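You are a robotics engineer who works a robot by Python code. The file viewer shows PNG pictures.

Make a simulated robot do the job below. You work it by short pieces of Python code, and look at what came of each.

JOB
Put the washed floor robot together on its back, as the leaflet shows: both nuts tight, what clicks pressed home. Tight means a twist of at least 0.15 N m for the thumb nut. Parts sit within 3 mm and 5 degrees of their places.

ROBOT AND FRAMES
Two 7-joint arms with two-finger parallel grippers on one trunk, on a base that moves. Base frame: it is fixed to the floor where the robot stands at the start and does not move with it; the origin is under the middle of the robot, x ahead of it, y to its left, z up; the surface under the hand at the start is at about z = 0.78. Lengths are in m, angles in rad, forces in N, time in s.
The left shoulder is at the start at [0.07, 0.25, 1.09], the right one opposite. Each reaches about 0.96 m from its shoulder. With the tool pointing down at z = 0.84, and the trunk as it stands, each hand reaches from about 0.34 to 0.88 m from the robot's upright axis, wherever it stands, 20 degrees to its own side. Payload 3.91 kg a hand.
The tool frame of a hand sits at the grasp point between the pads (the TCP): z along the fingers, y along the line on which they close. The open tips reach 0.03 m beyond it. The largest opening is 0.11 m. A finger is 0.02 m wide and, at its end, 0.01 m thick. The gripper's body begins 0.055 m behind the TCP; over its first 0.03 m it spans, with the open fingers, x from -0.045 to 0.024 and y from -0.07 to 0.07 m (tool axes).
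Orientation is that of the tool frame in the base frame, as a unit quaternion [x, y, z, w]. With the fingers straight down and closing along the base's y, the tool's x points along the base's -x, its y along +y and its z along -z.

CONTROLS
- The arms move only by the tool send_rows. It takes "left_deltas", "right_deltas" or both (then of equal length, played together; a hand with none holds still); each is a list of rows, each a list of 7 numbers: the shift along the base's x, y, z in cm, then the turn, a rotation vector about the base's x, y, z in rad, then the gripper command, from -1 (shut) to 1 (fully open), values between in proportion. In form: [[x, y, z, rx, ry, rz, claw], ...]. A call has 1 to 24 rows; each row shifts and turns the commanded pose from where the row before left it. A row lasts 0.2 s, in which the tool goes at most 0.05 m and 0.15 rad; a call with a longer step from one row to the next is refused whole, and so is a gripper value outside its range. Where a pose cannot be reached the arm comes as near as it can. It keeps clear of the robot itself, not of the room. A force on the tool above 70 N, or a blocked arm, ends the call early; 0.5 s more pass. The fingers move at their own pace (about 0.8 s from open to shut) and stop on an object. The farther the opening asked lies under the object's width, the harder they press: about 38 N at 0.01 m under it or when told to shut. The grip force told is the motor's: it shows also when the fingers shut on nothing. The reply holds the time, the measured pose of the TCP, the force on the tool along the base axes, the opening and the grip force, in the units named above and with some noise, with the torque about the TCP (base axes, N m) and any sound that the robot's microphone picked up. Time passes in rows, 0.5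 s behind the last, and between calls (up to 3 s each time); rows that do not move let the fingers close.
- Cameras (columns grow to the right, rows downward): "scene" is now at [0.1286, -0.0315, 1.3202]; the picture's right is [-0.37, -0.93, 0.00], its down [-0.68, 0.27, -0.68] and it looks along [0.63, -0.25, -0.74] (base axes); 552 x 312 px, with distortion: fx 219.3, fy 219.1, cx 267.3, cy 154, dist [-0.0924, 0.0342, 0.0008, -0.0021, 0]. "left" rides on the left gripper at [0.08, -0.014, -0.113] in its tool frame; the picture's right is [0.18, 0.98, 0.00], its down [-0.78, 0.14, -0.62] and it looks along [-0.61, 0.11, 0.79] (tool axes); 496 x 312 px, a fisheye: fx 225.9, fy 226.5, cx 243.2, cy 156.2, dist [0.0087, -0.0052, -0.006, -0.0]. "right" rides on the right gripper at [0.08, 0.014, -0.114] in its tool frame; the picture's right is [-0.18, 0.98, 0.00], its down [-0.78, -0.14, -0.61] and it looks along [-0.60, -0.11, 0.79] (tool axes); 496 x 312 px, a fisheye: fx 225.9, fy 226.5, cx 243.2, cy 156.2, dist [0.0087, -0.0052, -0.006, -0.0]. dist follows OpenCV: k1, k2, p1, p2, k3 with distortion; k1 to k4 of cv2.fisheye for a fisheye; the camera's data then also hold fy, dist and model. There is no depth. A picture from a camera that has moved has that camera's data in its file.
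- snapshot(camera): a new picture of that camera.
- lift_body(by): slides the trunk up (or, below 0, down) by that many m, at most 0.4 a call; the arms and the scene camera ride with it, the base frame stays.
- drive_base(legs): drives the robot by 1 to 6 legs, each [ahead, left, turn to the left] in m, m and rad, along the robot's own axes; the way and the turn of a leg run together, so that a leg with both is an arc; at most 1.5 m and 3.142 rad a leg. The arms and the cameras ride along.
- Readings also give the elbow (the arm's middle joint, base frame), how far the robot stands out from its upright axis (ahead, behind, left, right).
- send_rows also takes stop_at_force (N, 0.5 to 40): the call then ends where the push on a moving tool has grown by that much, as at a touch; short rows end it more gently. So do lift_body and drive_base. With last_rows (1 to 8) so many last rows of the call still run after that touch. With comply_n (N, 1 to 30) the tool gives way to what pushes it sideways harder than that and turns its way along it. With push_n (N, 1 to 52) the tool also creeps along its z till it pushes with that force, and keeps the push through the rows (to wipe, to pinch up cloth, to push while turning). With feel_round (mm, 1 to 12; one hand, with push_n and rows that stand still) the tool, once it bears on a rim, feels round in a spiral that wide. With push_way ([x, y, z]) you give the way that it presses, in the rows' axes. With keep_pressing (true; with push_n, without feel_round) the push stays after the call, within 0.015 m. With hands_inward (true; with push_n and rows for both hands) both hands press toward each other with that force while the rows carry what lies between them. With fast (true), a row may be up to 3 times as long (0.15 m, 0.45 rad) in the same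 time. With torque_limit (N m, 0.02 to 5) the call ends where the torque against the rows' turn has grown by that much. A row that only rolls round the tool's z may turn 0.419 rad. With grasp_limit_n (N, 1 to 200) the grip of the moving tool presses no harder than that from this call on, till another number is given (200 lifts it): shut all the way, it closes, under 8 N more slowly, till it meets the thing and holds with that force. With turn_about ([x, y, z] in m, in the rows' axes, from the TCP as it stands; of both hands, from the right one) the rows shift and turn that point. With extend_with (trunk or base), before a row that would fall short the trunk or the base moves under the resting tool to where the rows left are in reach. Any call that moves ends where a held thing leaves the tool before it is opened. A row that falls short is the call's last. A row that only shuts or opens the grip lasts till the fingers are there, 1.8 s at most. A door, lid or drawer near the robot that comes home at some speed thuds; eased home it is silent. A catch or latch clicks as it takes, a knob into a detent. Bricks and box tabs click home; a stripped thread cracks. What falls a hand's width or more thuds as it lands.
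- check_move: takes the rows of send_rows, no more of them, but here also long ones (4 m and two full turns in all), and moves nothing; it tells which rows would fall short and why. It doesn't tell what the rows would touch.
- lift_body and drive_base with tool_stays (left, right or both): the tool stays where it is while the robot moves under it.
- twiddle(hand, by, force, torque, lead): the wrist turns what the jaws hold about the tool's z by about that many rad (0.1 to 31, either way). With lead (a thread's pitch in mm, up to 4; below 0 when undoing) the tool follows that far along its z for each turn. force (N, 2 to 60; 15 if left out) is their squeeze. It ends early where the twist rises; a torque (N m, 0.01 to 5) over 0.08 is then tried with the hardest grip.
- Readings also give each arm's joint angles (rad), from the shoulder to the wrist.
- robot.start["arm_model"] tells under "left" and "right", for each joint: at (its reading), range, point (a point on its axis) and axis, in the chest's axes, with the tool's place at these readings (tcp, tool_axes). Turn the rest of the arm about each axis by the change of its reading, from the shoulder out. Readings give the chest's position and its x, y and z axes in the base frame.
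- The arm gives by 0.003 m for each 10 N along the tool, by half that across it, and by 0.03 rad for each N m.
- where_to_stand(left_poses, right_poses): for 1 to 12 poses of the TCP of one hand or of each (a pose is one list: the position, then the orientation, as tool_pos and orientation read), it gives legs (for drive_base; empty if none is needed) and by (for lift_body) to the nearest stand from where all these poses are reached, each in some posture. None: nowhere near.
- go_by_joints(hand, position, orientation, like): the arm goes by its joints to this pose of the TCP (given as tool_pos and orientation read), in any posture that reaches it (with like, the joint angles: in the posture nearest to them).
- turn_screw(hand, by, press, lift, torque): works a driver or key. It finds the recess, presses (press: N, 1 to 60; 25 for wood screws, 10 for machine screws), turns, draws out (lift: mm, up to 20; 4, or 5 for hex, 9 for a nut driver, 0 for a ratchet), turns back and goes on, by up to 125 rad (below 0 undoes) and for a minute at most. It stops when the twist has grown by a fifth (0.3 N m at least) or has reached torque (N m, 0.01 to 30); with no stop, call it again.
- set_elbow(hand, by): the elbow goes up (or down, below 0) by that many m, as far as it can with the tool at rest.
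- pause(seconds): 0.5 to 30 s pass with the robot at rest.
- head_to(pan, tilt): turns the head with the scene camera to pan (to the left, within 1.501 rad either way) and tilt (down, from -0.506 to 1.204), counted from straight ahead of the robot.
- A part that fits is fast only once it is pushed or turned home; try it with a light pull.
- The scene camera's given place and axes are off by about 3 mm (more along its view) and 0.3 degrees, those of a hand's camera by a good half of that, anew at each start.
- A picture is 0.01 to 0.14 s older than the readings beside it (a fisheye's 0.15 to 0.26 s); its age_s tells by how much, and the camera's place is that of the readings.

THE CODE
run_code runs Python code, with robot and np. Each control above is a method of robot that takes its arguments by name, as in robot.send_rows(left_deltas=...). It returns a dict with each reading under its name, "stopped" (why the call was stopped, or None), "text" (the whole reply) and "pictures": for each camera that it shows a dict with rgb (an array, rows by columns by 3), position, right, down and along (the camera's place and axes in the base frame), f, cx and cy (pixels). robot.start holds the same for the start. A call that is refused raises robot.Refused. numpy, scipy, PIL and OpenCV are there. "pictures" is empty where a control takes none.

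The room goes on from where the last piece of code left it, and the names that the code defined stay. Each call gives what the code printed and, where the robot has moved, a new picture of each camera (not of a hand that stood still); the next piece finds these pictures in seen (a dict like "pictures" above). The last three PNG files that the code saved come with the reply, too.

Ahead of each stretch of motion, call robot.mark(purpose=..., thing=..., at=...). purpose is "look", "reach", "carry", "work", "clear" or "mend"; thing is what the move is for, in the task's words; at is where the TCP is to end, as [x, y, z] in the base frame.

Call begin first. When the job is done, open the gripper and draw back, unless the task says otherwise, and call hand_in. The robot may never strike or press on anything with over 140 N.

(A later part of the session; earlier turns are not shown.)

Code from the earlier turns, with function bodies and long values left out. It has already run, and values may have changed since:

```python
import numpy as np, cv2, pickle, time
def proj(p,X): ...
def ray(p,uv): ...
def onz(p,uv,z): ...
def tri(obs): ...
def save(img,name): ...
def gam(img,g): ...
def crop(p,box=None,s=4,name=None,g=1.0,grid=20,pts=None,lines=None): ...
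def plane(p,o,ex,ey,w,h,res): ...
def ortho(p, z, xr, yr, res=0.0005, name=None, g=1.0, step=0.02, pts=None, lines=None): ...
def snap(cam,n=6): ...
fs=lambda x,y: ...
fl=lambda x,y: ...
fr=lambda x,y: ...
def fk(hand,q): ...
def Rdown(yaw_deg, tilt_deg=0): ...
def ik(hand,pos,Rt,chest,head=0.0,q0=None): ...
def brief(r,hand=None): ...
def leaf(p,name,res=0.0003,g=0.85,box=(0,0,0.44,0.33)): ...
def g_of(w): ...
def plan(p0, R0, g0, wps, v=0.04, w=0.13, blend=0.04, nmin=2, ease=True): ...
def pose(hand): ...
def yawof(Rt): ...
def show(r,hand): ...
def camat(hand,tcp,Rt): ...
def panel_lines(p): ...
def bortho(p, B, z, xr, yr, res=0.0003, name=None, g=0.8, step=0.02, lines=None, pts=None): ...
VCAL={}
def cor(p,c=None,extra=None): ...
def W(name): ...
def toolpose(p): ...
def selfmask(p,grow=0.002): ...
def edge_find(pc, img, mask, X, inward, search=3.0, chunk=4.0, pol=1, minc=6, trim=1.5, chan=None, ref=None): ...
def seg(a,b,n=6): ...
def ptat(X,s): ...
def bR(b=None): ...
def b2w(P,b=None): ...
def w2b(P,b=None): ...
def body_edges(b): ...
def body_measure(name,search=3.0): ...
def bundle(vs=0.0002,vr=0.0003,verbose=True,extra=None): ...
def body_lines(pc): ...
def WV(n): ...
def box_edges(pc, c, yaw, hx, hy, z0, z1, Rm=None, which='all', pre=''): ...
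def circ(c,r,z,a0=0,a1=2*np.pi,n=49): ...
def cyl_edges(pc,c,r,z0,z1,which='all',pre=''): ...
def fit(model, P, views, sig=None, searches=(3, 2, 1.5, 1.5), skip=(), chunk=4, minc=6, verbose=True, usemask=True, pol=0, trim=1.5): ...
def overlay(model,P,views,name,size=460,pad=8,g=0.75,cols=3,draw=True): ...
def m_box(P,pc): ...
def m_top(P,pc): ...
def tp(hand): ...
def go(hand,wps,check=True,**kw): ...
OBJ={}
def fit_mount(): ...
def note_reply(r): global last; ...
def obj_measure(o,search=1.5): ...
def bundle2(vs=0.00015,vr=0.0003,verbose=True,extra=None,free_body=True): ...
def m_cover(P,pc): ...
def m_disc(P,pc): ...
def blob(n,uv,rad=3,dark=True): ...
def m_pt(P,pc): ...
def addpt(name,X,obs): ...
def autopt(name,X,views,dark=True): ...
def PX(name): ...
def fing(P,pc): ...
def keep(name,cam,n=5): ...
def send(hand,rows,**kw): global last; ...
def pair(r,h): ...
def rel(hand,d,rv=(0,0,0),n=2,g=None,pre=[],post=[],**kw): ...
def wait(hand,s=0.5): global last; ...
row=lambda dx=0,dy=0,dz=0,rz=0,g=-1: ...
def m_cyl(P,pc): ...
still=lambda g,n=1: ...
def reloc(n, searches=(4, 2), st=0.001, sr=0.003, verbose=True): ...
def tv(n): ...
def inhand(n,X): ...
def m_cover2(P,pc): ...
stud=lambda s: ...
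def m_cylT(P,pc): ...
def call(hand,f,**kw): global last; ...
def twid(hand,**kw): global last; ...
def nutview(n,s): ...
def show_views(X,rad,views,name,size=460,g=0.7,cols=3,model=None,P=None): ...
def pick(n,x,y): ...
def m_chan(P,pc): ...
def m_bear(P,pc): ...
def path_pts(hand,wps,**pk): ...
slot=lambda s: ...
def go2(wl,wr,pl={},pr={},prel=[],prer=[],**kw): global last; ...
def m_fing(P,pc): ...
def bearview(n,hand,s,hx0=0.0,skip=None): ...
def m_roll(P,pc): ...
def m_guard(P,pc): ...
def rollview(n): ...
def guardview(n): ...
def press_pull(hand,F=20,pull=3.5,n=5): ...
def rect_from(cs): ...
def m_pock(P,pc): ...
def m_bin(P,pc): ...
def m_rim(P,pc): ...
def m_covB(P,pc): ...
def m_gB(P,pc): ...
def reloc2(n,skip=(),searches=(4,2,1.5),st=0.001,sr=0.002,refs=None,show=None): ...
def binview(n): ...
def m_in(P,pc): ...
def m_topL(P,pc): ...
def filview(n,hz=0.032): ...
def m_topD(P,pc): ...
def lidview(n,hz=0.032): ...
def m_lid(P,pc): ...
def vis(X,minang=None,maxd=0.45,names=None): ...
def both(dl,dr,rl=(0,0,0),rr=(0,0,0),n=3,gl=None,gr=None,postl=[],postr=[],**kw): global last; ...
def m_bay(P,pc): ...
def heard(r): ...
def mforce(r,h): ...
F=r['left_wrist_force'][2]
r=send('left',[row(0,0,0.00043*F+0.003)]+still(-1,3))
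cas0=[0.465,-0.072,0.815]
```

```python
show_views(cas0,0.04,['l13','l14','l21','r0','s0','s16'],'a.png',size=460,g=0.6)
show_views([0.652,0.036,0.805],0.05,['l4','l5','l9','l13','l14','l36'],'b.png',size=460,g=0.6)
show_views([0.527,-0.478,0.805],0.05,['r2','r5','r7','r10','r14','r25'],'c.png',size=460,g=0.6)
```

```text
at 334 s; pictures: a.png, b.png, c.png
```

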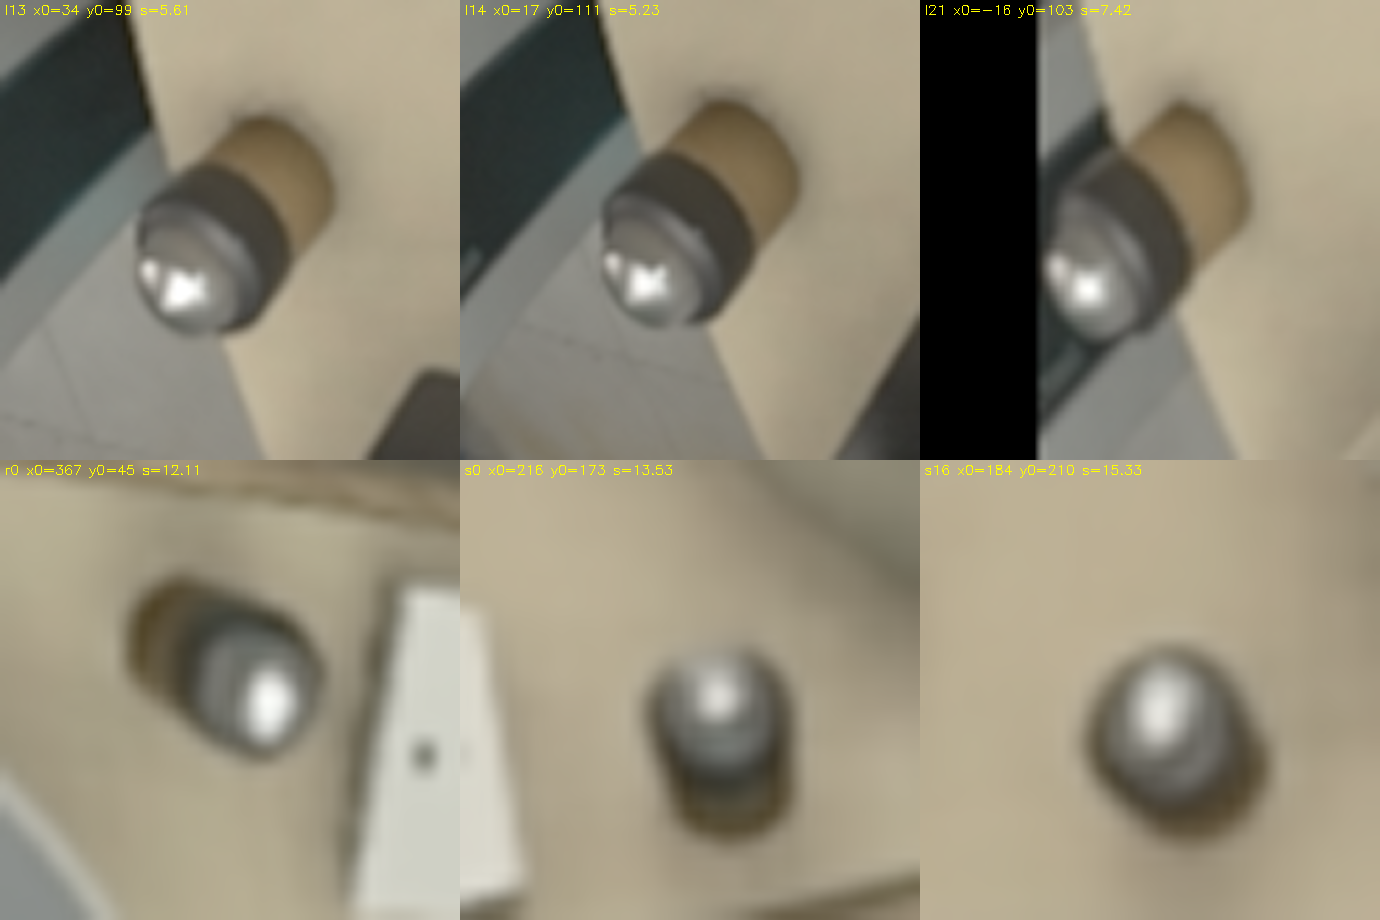

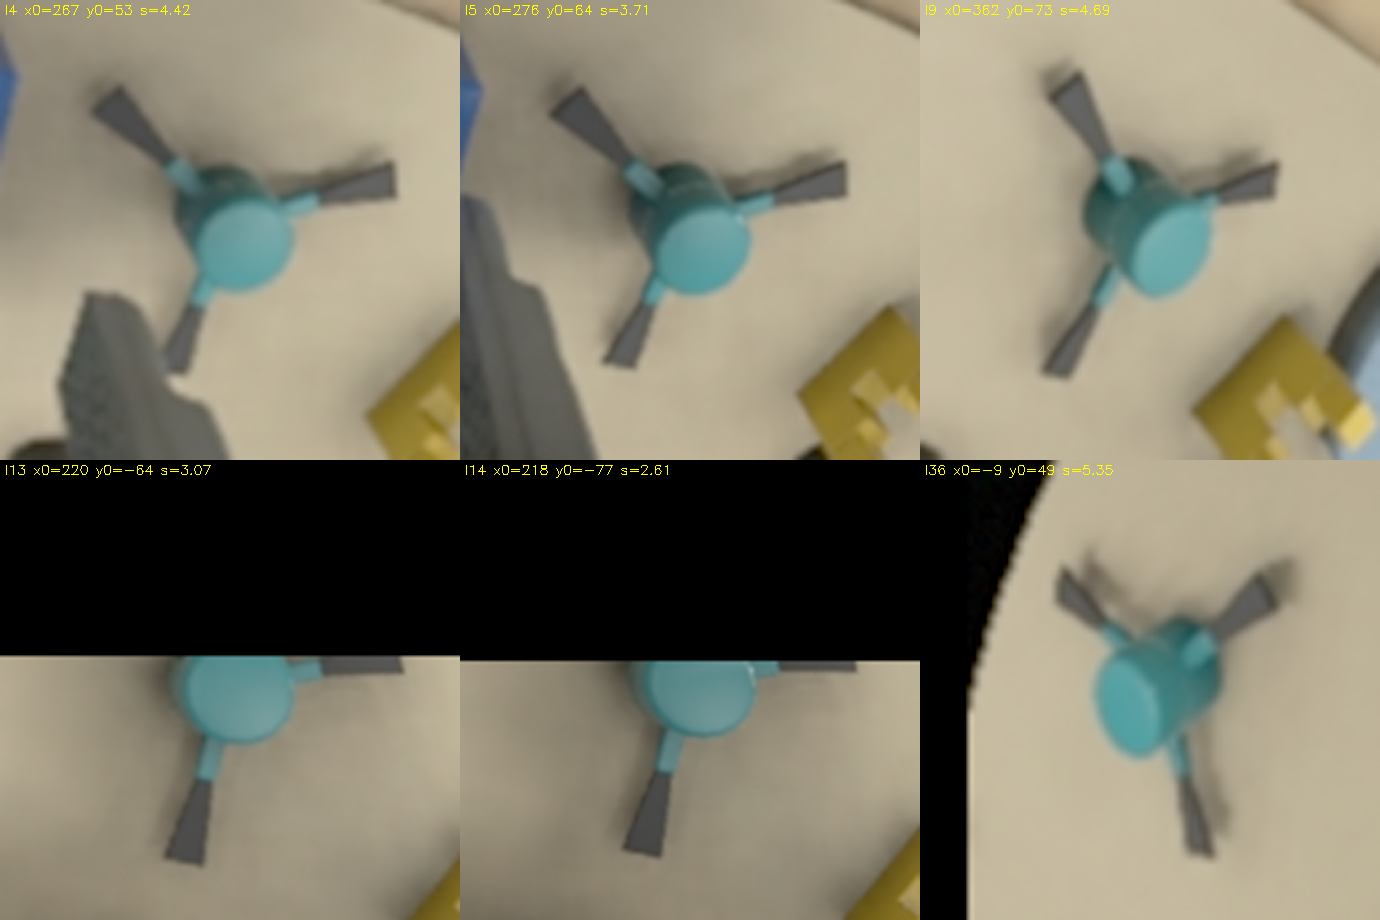

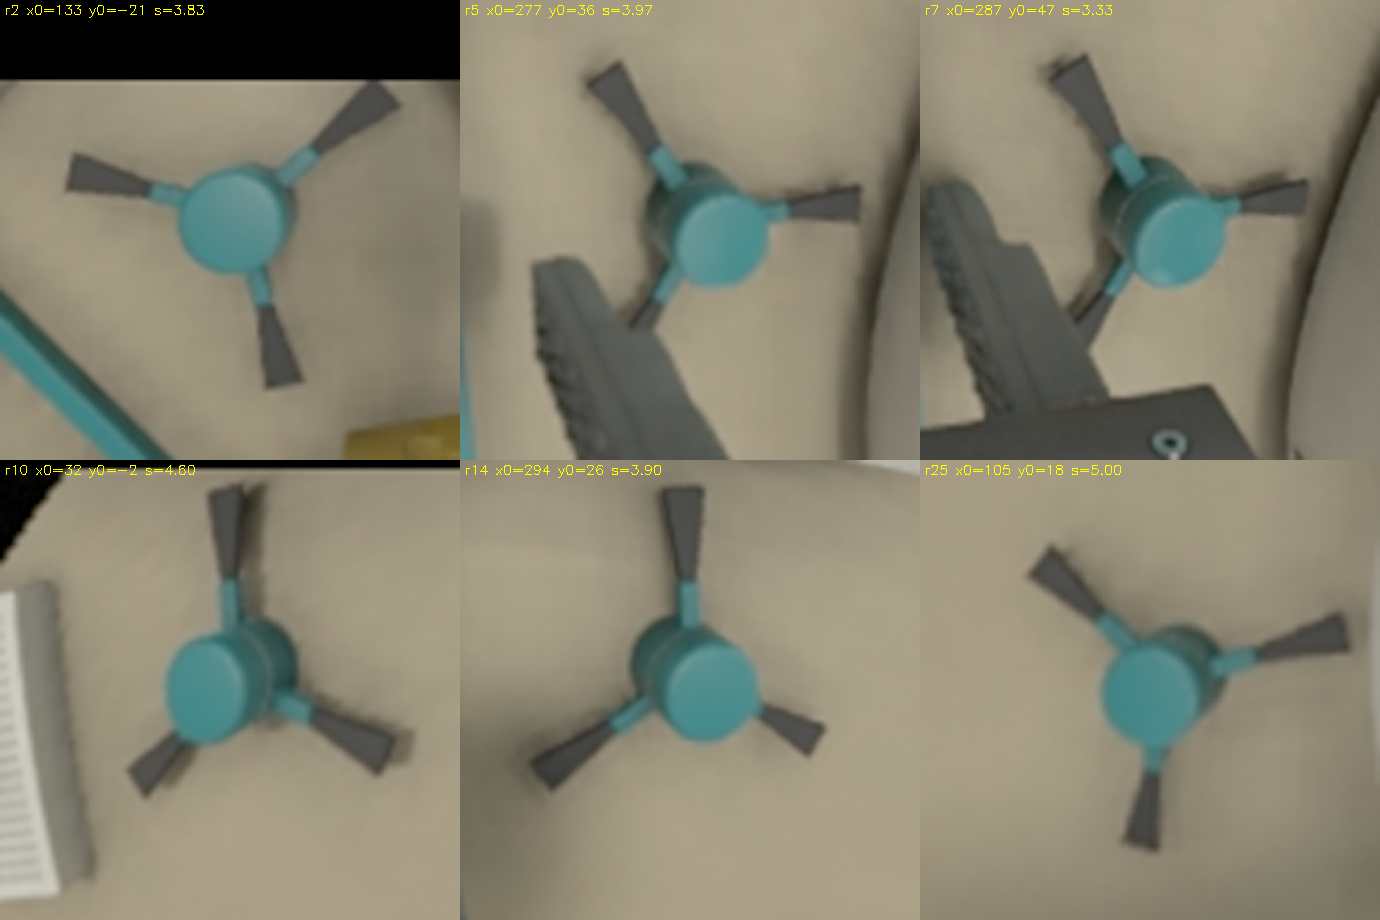

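```python
show_views(cas0,0.04,['l13','l14','l21','r0','s0','s16'],'tmp.png',size=460,g=0.6)
ball=tri([pick('l13',192,278),pick('l14',658,270),pick('r0',262,690),pick('s0',718,712),pick('s16',1168,715)])
print(ball)
import pprint
pc=WV('l13')
d=m_cyl(dict(x=0.465,y=-0.072,r=0.015,z0=0.815,z1=0.827),pc); print({k:(v[0].shape,len(v)) for k,v in d.items()})
d=m_cylT(dict(x=0.465,y=-0.072,r=0.015,h=0.012,z1=0.827),pc); print({k:(v[0].shape,len(v)) for k,v in d.items()})
d=m_disc(dict(x=0.465,y=-0.072,r=0.015,z=0.827,z1=0.827),pc); print({k:(v[0].shape,len(v)) for k,v in d.items()})
print(OBJ.keys()); print(OBJ['padL'],OBJ['padR'])
```

```text
} {'model': <function m_disc at 0x7f5f301af380>, 'P': {'x': 0.8101226134814938, 'y': -0.40298307246237547, 'r': 0.043768336757327456, 'z1': 0.8078522619664885}, 'sig': {'x': 0.01, 'y': 0.01, 'r': 0.005, 'z1': 0.01}, 'views': ['s0', 's1', 'l0', 'l1', 'l6', 'l7', 'l8', 'l16', 'r2'], 'ob': {'s0': {'top': (array([ 3.5157,  9.3772, 14.6237, 25.788 , 30.956 , 36.8375, 41.1578, 44.9323]), array([[280.2106,  96.3128],
       [278.4846, 100.2324],
       [281.1191, 103.5723],
       [295.2334, 105.1481],
       [298.5578, 101.8116],
       [297.1484,  97.4836],
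       [292.7718,  95.1362],
       [287.8287,  94.5018]]), array([[ 0.5634,  0.8262],
       [ 0.9942, -0.1073],
       [ 0.5435, -0.8394],
       [-0.4108, -0.9117],
       [-0.9613, -0.2756],
       [-0.6847,  0.7288],
       [-0.2956,  0.9553],
       [-0.0169,  0.9999]]))}, 's1': {'top': (array([ 3.0465,  7.4563, 12.3711, 16.7215, 20.4224, 23.9287, 27.6607, 32.0595, 36.9387, 41.2542, 45.0854]), array([[287.0268, 123.2022],
       [283.2111, 126.6591],
       [282.3841, 131.4002],
       [284.893 , 135.8765],
       [289.6145, 138.3792],
       [294.9444, 138.8462],
       [300.0546, 137.3977],
       [303.3468, 133.5142],
       [303.8641, 128.4447],
       [300.2055, 124.5463],
       [295.2477, 122.6127]]), array([[ 0.3783,  0.9257],
       [ 0.8329,  0.5535],
       [ 0.9694, -0.2455],
       [ 0.6354, -0.7721],
       [ 0.2773, -0.9608],
       [-0.0715, -0.9974],
       [-0.4735, -0.8808],
       [-0.9168, -0.3995],
       [-0.9169,  0.3992],
       [-0.5538,  0.8327],
       [-0.2024,  0.9793]]))}, 'l0': {'top': (array([ 2.9937,  6.6648,  9.6468, 12.1677, 14.4787, 16.7595, 19.1715, 21.9345, 25.3373, 29.031 , 32.2126, 34.9631, 37.5009, 39.9902, 42.5692, 45.4023]), array([[ 58.4562, 122.896 ],
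       [ 61.7037, 119.3307],
       [ 62.9632, 114.5004],
       [ 62.5299, 109.4408],
       [ 60.9136, 104.6157],
       [ 58.3382, 100.2307],
       [ 54.9387,  96.4607],
       [ 50.703 ,  93.6518],
       [ 45.779 ,  93.6668],
       [ 41.5784,  96.1135],
       [ 39.8853, 100.8945],
       [ 40.0627, 105.951 ],
       [ 41.3336, 110.8384],
       [ 43.5325, 115.395 ],
       [ 46.7206, 119.3268],
       [ 50.7739, 122.3368]]), array([[-0.4284, -0.9036],
       [-0.9082, -0.4186],
       [-0.9996, -0.0267],
       [-0.9734,  0.229 ],
       [-0.9113,  0.4117],
       [-0.8187,  0.5743],
       [-0.6604,  0.7509],
       [-0.3653,  0.9309],
       [ 0.2384,  0.9712],
       [ 0.8233,  0.5676],
       [ 0.99  ,  0.1408],
       [ 0.9897, -0.1429],
       [ 0.9347, -0.3554],
       [ 0.844 , -0.5364],
       [ 0.7063, -0.7079],
       [ 0.4665, -0.8845]]))}, 'l1': {'top': (array([ 1.8239,  4.1222,  6.4127,  8.6795, 10.9107, 13.1013, 15.2567, 17.3892, 19.5134, 21.6436, 23.7916, 25.965 , 28.1668, 30.393 , 32.6363, 34.8886, 37.1432, 39.3973,
       41.6524, 43.9128, 46.1843]), array([[174.9674,  77.9097],
       [179.5813,  76.005 ],
       [183.1345,  72.5773],
       [185.7448,  68.4879],
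       [187.325 ,  63.866 ],
       [187.4478,  58.9227],
       [186.1659,  54.0791],
       [183.4976,  49.7861],
       [179.6342,  46.5119],
       [175.016 ,  44.4791],
       [170.0375,  43.9124],
       [165.1701,  44.8322],
       [160.6784,  46.8644],
       [156.9407,  50.1372],
       [154.1302,  54.3316],
       [152.991 ,  59.2928],
       [153.4615,  64.3501],
       [155.3771,  69.0163],
       [158.3627,  73.0567],
       [162.3636,  76.0955],
       [167.0177,  78.006 ]]), array([[-0.2229, -0.9748],
       [-0.5108, -0.8597],
       [-0.7431, -0.6692],
       [-0.9076, -0.4199],
       [-0.9906, -0.1368],
       [-0.987 ,  0.1607],
       [-0.9037,  0.4281],
       [-0.7516,  0.6596],
       [-0.5415,  0.8407],
       [-0.2865,  0.9581],
       [-0.0038,  1.    ],
       [ 0.2883,  0.9575],
       [ 0.5634,  0.8262],
       [ 0.7825,  0.6227],
       [ 0.931 ,  0.3651],
       [ 0.9969,  0.0791],
       [ 0.9757, -0.2193],
       [ 0.8769, -0.4806],
       [ 0.7129, -0.7012],
       [ 0.494 , -0.8694],
       [ 0.2251, -0.9743]]))}, 'l6': {'top': (array([ 1.4176,  3.3037,  5.2638,  7.1914,  8.986 , 10.6046, 12.0942, 13.4742, 45.0356, 46.6587]), array([[350.2099, 173.1995],
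       [350.7985, 168.082 ],
       [349.0696, 163.304 ],
       [346.2769, 159.2405],
       [342.57  , 155.7683],
       [337.7768, 153.9149],
       [332.6804, 153.137 ],
       [327.5461, 153.4169],
       [343.6592, 184.6812],
       [346.8176, 180.588 ]]), array([[-0.9696, -0.2447],
       [-0.9986,  0.0533],
       [-0.9174,  0.3979],
       [-0.7205,  0.6934],
       [-0.4702,  0.8826],
       [-0.243 ,  0.97  ],
       [-0.0594,  0.9982],
       [ 0.1006,  0.9949],
       [-0.7155, -0.6986],
       [-0.8271, -0.562 ]]))}, 'l7': {'top': (array([ 1.3902,  3.2561,  5.2231,  7.1624,  8.944 , 10.5252, 11.9647, 13.2825]), array([[354.3588, 184.7849],
       [354.9984, 179.7535],
       [354.12  , 174.8107],
       [351.3441, 170.6461],
       [347.5309, 167.2679],
       [342.7109, 165.5424],
       [337.6399, 164.9123],
       [332.5668, 165.1238]]), array([[-0.9532, -0.3024],
       [-1.    , -0.0038],
       [-0.9316,  0.3636],
       [-0.7297,  0.6838],
       [-0.4688,  0.8833],
       [-0.2493,  0.9684],
       [-0.0666,  0.9978],
       [ 0.0733,  0.9973]]))}, 'l8': {'top': (array([ 7.3344,  9.1431, 10.6886, 12.058 ]), array([[361.8915, 190.5056],
       [357.918 , 187.2798],
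       [352.9332, 185.902 ],
       [347.7931, 185.6653]]), array([[-0.6955,  0.7186],
       [-0.4142,  0.9102],
       [-0.1751,  0.9845],
       [-0.0203,  0.9998]]))}, 'l16': {'top': (array([ 1.1585,  2.6749,  4.2585,  5.8928,  7.5255,  9.0987, 10.5616, 11.9238, 13.1845, 14.3727, 15.5106, 16.616 , 17.7055, 18.7952, 19.9012, 21.0419, 22.2418, 36.1143,
       37.5287, 38.8988, 40.2338, 41.5503, 42.8609, 44.178 , 45.5146, 46.8813]), array([[371.2954, 158.8337],
       [372.4713, 153.865 ],
       [372.4788, 148.7564],
       [370.709 , 143.9984],
       [367.8426, 139.9763],
       [364.3914, 136.359 ],
       [359.9232, 133.9508],
       [354.9547, 132.7112],
       [349.8496, 132.5266],
       [344.8041, 133.2596],
       [339.8836, 134.5405],
       [335.1135, 136.3068],
       [330.694 , 138.816 ],
       [326.385 , 141.5077],
       [322.5265, 144.8165],
       [319.0319, 148.5062],
       [316.112 , 152.6716],
       [333.131 , 184.299 ],
       [338.1697, 183.9344],
       [343.1632, 183.1182],
       [348.068 , 181.7544],
       [352.6071, 179.4403],
       [357.0788, 176.9855],
       [361.0566, 173.7899],
       [364.5997, 170.1245],
       [367.6738, 166.0607]]), array([[-0.9468, -0.322 ],
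       [-0.994 , -0.109 ],
       [-0.9929,  0.1192],
       [-0.9135,  0.4069],
       [-0.7569,  0.6535],
       [-0.549 ,  0.8358],
       [-0.3232,  0.9463],
       [-0.1272,  0.9919],
       [ 0.0336,  0.9994],
       [ 0.1745,  0.9847],
       [ 0.3041,  0.9526],
       [ 0.4152,  0.9097],
       [ 0.5127,  0.8586],
       [ 0.6037,  0.7972],
       [ 0.6899,  0.7239],
       [ 0.772 ,  0.6357],
       [ 0.8491,  0.5282],
       [ 0.0186, -0.9998],
       [-0.1306, -0.9914],
       [-0.2584, -0.966 ],
       [-0.3651, -0.931 ],
       [-0.4755, -0.8797],
       [-0.5731, -0.8195],
       [-0.6603, -0.751 ],
       [-0.7519, -0.6593],
       [-0.8366, -0.5478]]))}, 'r2': {'top': (array([12.0566, 14.1317, 16.1697, 17.9811, 19.5345, 20.9283, 22.1964, 23.3937, 24.5534, 25.7011]), array([[425.3   , 148.4943],
       [422.9583, 143.9508],
       [418.7305, 140.901 ],
       [413.5862, 139.5094],
       [408.3254, 140.0399],
       [403.294 , 141.5488],
       [398.6028, 143.8002],
       [394.2393, 146.6002],
       [390.1452, 149.7654],
       [386.4676, 153.3825]]), array([[-0.948 ,  0.3184],
       [-0.7242,  0.6896],
       [-0.363 ,  0.9318],
       [-0.029 ,  0.9996],
       [ 0.1966,  0.9805],
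       [ 0.3561,  0.9344],
       [ 0.4671,  0.8842],
       [ 0.5575,  0.8302],
       [ 0.6412,  0.7673],
       [ 0.7091,  0.7051]]))}}, 'show': False}
at 334 s; pictures: tmp.png
```

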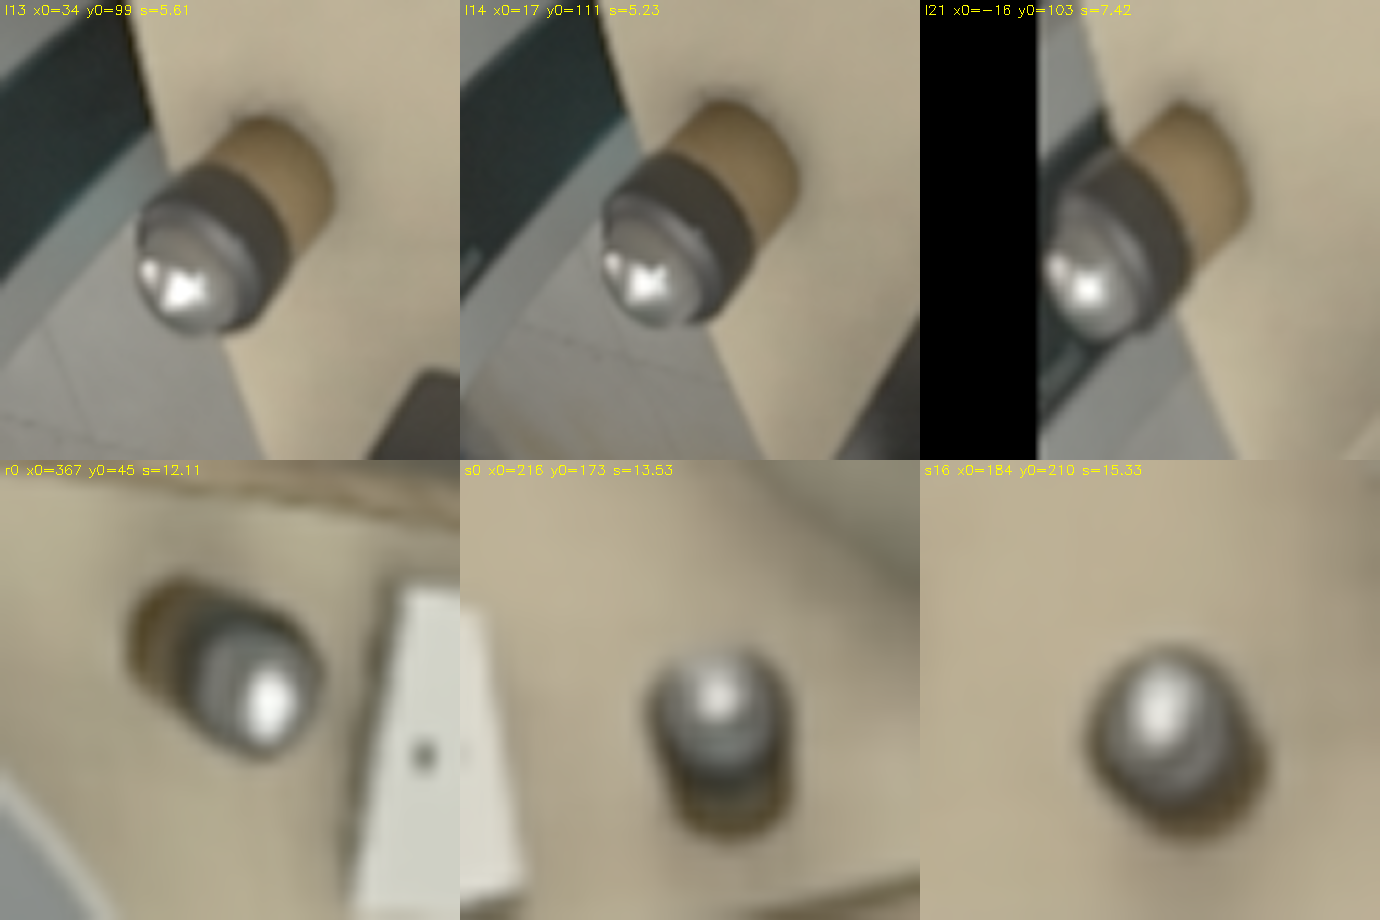

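```python
print(ball)
pc=WV('l13')
d=m_cyl(dict(x=0.465,y=-0.072,r=0.015,z0=0.815,z1=0.827),pc); print({k:(v[0].shape,len(v)) for k,v in d.items()})
d=m_cylT(dict(x=0.465,y=-0.072,r=0.015,h=0.012,z1=0.827),pc); print({k:(v[0].shape,len(v)) for k,v in d.items()})
print(OBJ['padL']['P'],OBJ['padR']['P'])
```

```text
(array([ 0.4597, -0.0743,  0.8227]), [[0.36, -1.15], [0.15, 0.82], [-0.1, -0.14], [0.12, -0.7], [-0.32, 0.58]])
{'far': ((25, 3), 2), 'near': ((25, 3), 2), 'bot': ((25, 3), 2), 's1': ((6, 3), 2), 's-1': ((6, 3), 2)}
{'far': ((25, 3), 2), 'near': ((25, 3), 2), 'bot': ((25, 3), 2), 's1': ((6, 3), 2), 's-1': ((6, 3), 2)}
{'x': 0.8026655576509817, 'y': 0.015399870804796422, 'r': 0.04377164197752571, 'z1': 0.8069356305831282} {'x': 0.8101226134814938, 'y': -0.40298307246237547, 'r': 0.043768336757327456, 'z1': 0.8078522619664885}
at 334 s; pictures: none, as the robot has not moved
```

```python
def m_cas(P,pc):
    d={}
    a=m_cyl(dict(x=P['x'],y=P['y'],r=P['r'],z0=P['z1']-P['h'],z1=P['z1']),pc)
    for k in ('near','bot','s1','s-1'): d[k]=a[k]
    b=m_cyl(dict(x=P['x'],y=P['y'],r=P['rh'],z0=P['zm'],z1=P['z1']-P['h']-0.007),pc)
    for k in ('bot','s1','s-1'): d['h'+k]=b[k]
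    # ball silhouette (far half)
    C=np.array([P['x'],P['y'],P['z1']+P['zb']]); v=C-pc['position']; v/=np.linalg.norm(v)
    e1=np.cross(v,[0,0,1]); e1/=np.linalg.norm(e1); e2=np.cross(e1,v)
    an=np.linspace(0.9,np.pi-0.9,12); X=C+P['rb']*(np.cos(an)[:,None]*e1+np.sin(an)[:,None]*e2)
    d['ball']=(X,-(X-C)/P['rb'] if np.ndim(a['near'][1])==2 else C-X.mean(0))
    return d
print(type(d['near'][1]),np.shape(d['near'][1]),np.array(d['near'][1])[:2] if np.ndim(d['near'][1])==2 else d['near'][1])
CP=dict(x=0.4605,y=-0.0735,r=0.0142,z1=0.8215,h=0.011,rh=0.0125,zm=0.7925,zb=0.001,rb=0.011)
overlay(m_cas,CP,['l13','l14','l21','r0','s0','s16'],'a.png')
```

```text
<class 'numpy.ndarray'> (25, 3) [[-0.8378  0.546   0.    ]
 [-0.8878  0.4603  0.    ]]
at 334 s; pictures: a.png
```

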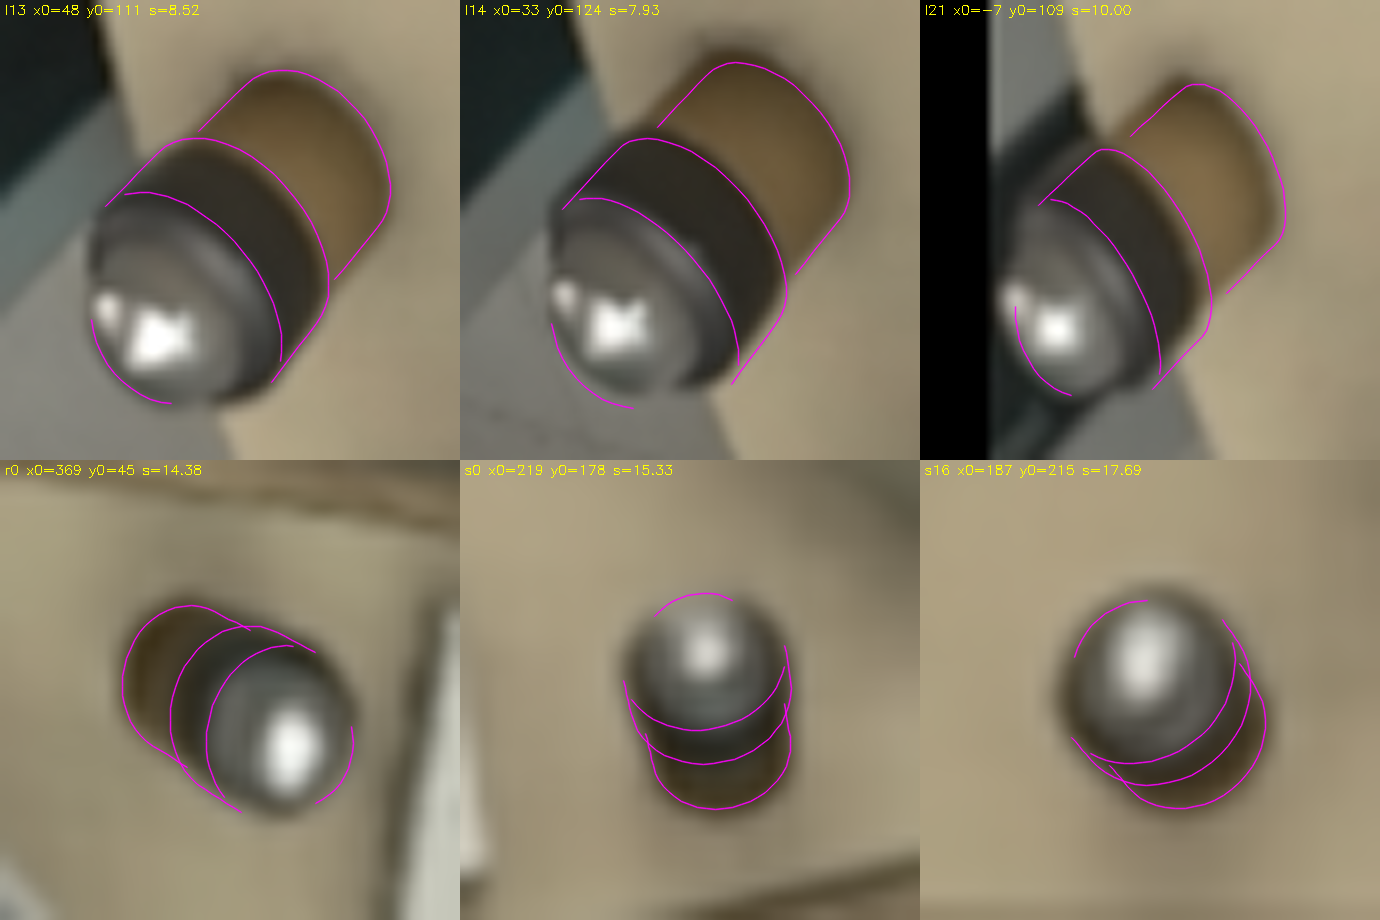

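```python
CP=fit(m_cas,CP,['l13','r0','s0'],sig=dict(x=0.003,y=0.003,r=0.002,z1=0.003,h=0.003,rh=0.002,zb=0.003,rb=0.002),searches=(2,1.5,1.5))
HB={}
HB['left']=fit(m_cyl,dict(x=0.652,y=0.036,r=0.0115,z0=0.7925,z1=0.8125),['l4','l5','l9','l36','l37'],sig=dict(x=0.003,y=0.003,r=0.002,z1=0.004))
HB['right']=fit(m_cyl,dict(x=0.527,y=-0.478,r=0.0115,z0=0.7925,z1=0.8125),['r2','r5','r7','r10','r14','r25'],sig=dict(x=0.003,y=0.003,r=0.002,z1=0.004))
overlay(m_cyl,HB['left'],['l4','l5','l9','l36','l37'],'a.png',size=380)
overlay(m_cyl,HB['right'],['r2','r5','r7','r10','r14','r25'],'b.png',size=380)
```

```text
{'x': '459.9±0.2', 'y': '-74.1±0.2', 'r': '14.4±0.3', 'z1': '822.9±0.4', 'h': '11.9±0.3', 'rh': '13.1±0.2', 'zb': '1.0±3.0', 'rb': '11.0±2.0'}
{'x': '651.3±0.1', 'y': '36.5±0.1', 'r': '11.2±0.1', 'z1': '814.0±0.2'}
{'x': '525.8±0.1', 'y': '-475.3±0.1', 'r': '11.5±0.0', 'z1': '814.2±0.1'}
at 334 s; pictures: a.png, b.png
```

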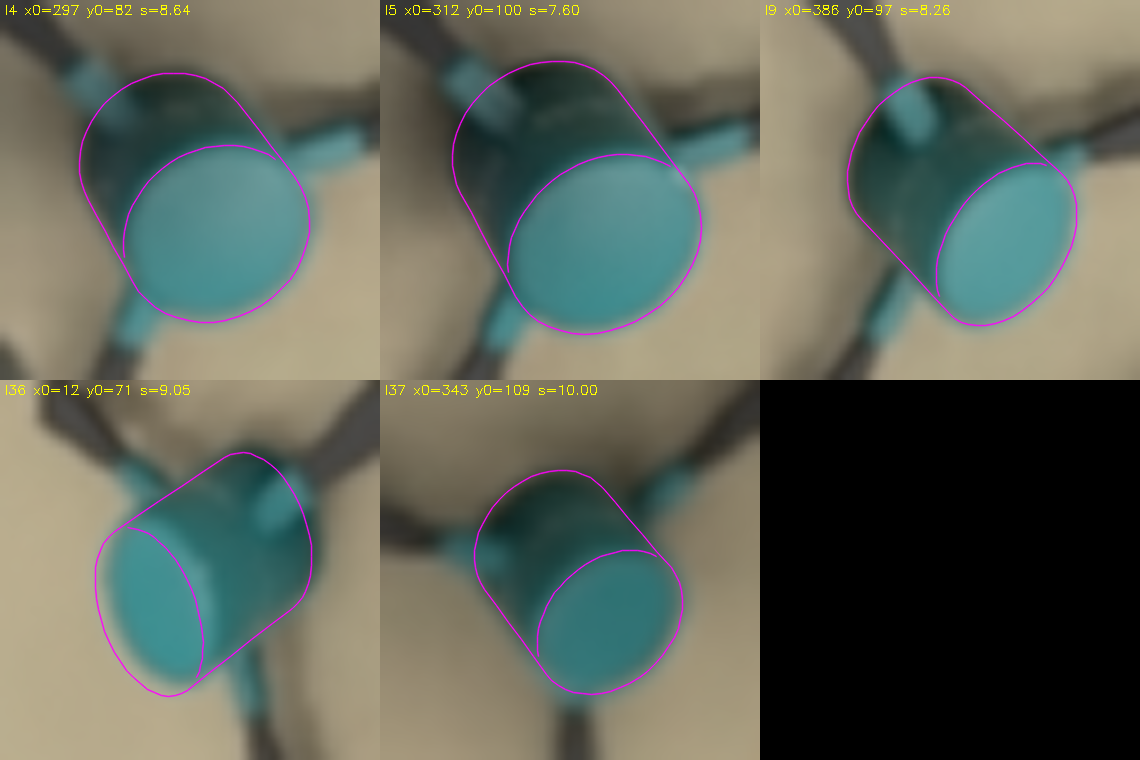

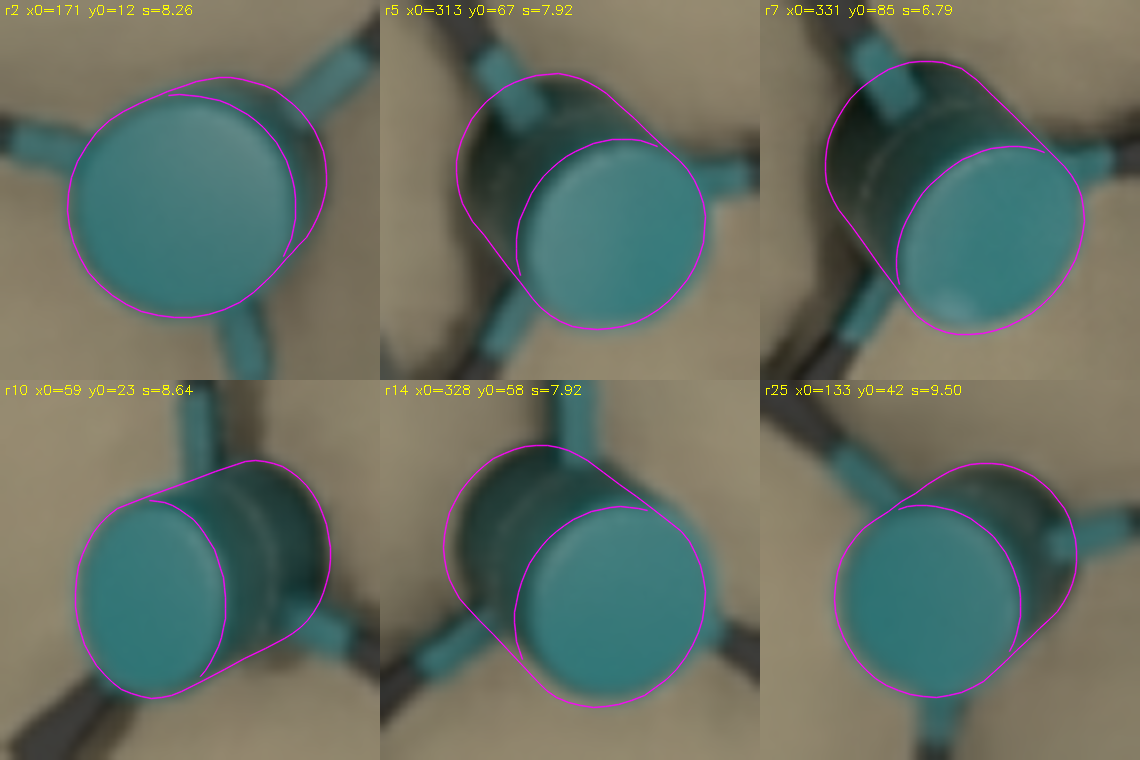

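```python
ST={'bL':b2w([0.098,0.113,0.004]),'bR':b2w([0.098,-0.113,0.004]),'mL':b2w([-0.096,0.101,0.004]),'mR':b2w([-0.096,-0.101,0.004])}
SVW={}
for k,X in ST.items():
    vv=[v for v in vis(X,maxd=0.3) if not v[2]]; vv.sort(key=lambda v:v[1]); SVW[k]=[v[0] for v in vv]; print(k,vv)
```

```text
bL [('l24', 0.149, False, 9), ('l23', 0.152, False, 12), ('l22', 0.165, False, 11), ('l29', 0.172, False, 59), ('l30', 0.172, False, 59), ('l32', 0.176, False, 37), ('l27', 0.18, False, 38), ('l34', 0.18, False, 37), ('l33', 0.188, False, 34), ('l28', 0.197, False, 50), ('l20', 0.2, False, 43), ('l26', 0.209, False, 32), ('l25', 0.225, False, 54)]
bR [('l18', 0.156, False, 19), ('r24', 0.184, False, 50), ('l20', 0.187, False, 38), ('r4', 0.195, False, 43), ('r2', 0.203, False, 45), ('r23', 0.206, False, 43), ('l17', 0.212, False, 42), ('l15', 0.218, False, 41), ('l16', 0.218, False, 41), ('r3', 0.222, False, 37)]
mL [('l27', 0.177, False, 37), ('r9', 0.19, False, 39), ('r8', 0.199, False, 37), ('l26', 0.206, False, 31), ('l23', 0.225, False, 48), ('l24', 0.23, False, 50), ('l22', 0.233, False, 46)]
mR [('r4', 0.21, False, 47), ('r3', 0.236, False, 41), ('l19', 0.258, False, 55), ('l17', 0.262, False, 53), ('l15', 0.267, False, 52), ('l16', 0.267, False, 52)]
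at 334 s; pictures: none, as the robot has not moved
```

```python
show_views(ST['bL'],0.016,['l24','l23','l22','l29','l32','l27','l28','l20'],'a.png',size=340,cols=4)
show_views(ST['bR'],0.016,['l18','r24','l20','r4','r2','r23','l17','r3'],'b.png',size=340,cols=4)
show_views(ST['mL'],0.016,['l27','r9','r8','l26','l23','l24','l22'],'c.png',size=340,cols=4)
```

```text
at 334 s; pictures: a.png, b.png, c.png
```

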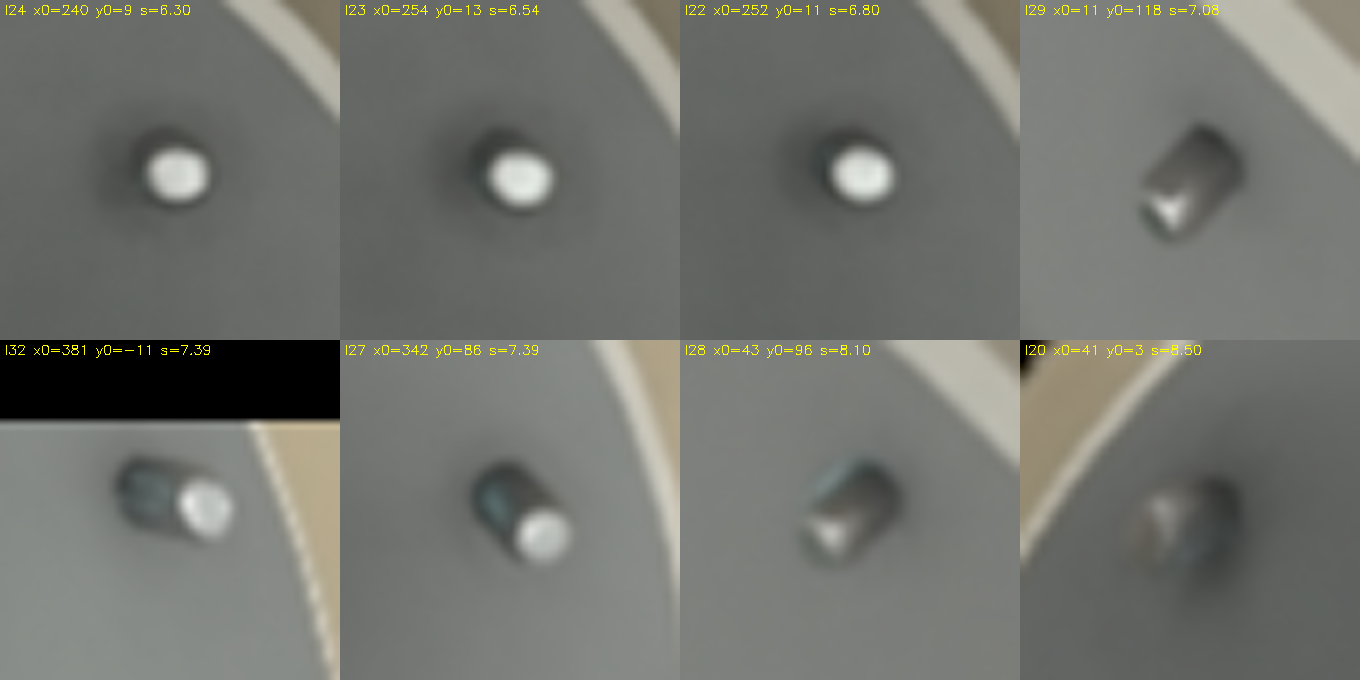

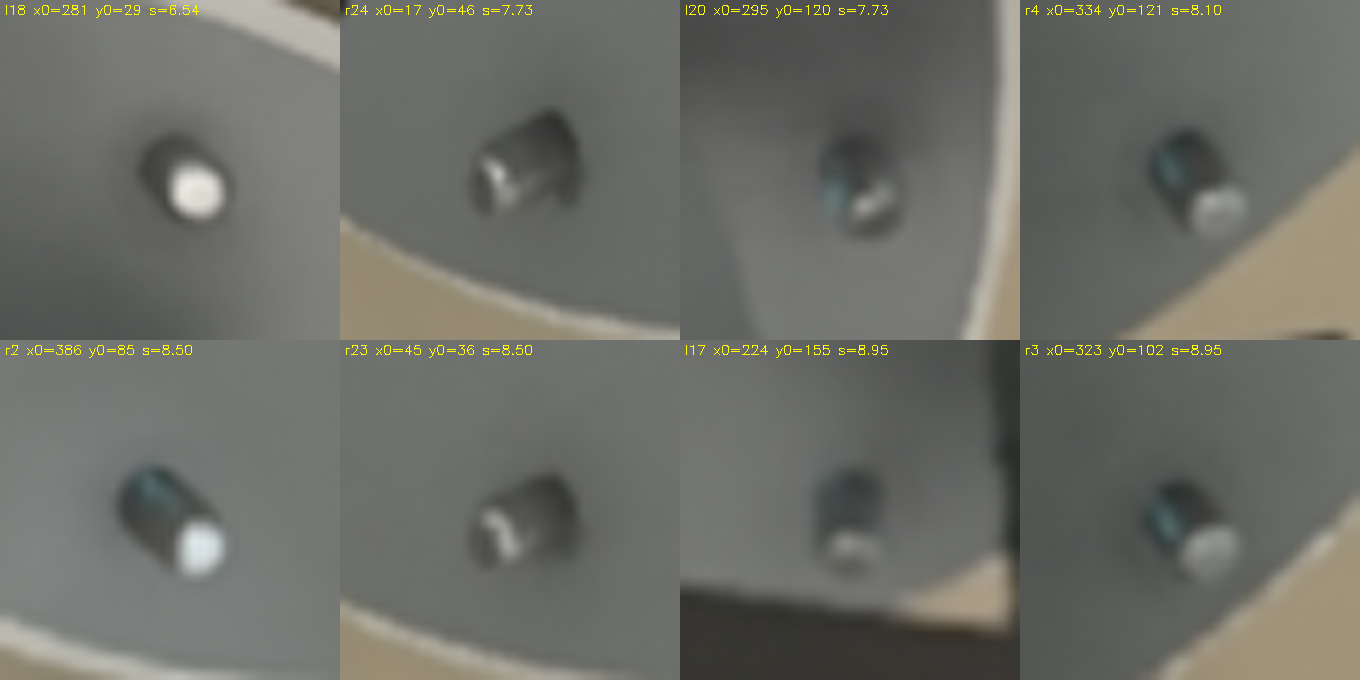

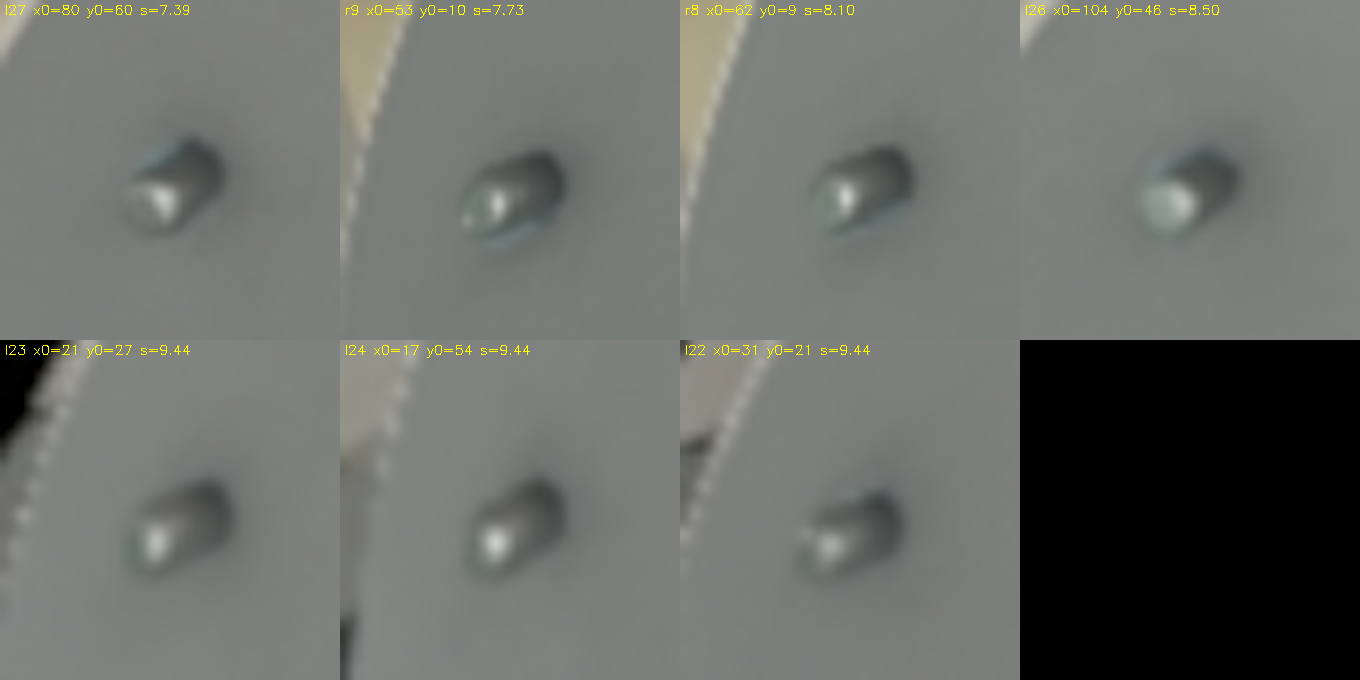

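```python
print({n:(n in VCAL and bool(np.any(VCAL[n]))) for k in SVW for n in SVW[k]})
SP={}
for k,vs in [('bL',['l24','l23','l22','l32','l34','l33','l27','l26','l28']),('bR',['l18','r4','r2','r3','l17','l15']),('mL',['l27','r9','r8','l26','l23','l24']),('mR',['r4','r3','l17','l15','l16'])]:
    X=ST[k]; z0=b2w(np.r_[w2b(X)[:2],0])[2]
    P=fit(m_cyl,dict(x=X[0],y=X[1],r=0.0035,z0=z0,z1=z0+0.0105),vs,sig=dict(x=0.002,y=0.002,r=0.0005,z1=0.002),searches=(2,1.5,1.2),chunk=2)
    SP[k]=P; print(k,np.round(w2b([P['x'],P['y'],P['z1']])*1e3,2))
    overlay(m_cyl,P,vs[:5],k+'.png',size=280,cols=5)
from PIL import Image
import os
ims=[np.array(Image.open(k+'.png')) for k in SP]; Image.fromarray(np.vstack(ims)).save('a.png')
```

```text
{'l24': True, 'l23': True, 'l22': True, 'l29': False, 'l30': False, 'l32': True, 'l27': True, 'l34': True, 'l33': True, 'l28': True, 'l20': True, 'l26': True, 'l25': False, 'l18': True, 'r24': False, 'r4': True, 'r2': True, 'r23': False, 'l17': True, 'l15': True, 'l16': True, 'r3': True, 'r9': True, 'r8': True, 'l19': True}
{'x': '697.5±0.1', 'y': '-155.6±0.1', 'r': '3.0±0.0', 'z1': '865.1±0.1'}
bL [ 96.82 113.12  10.65]
{'x': '674.6±0.1', 'y': '-380.5±0.1', 'r': '3.1±0.1', 'z1': '864.5±0.2'}
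bR [  97.53 -112.93    9.87]
{'x': '504.1±0.1', 'y': '-148.7±0.1', 'r': '3.5±0.1', 'z1': '864.4±0.1'}
mL [-96.21  99.75   9.86]
{'x': '484.6±0.2', 'y': '-348.1±0.2', 'r': '2.4±0.1', 'z1': '866.0±0.2'}
mR [ -94.8  -100.55   11.31]
at 334 s; pictures: mL.png, mR.png, a.png
```

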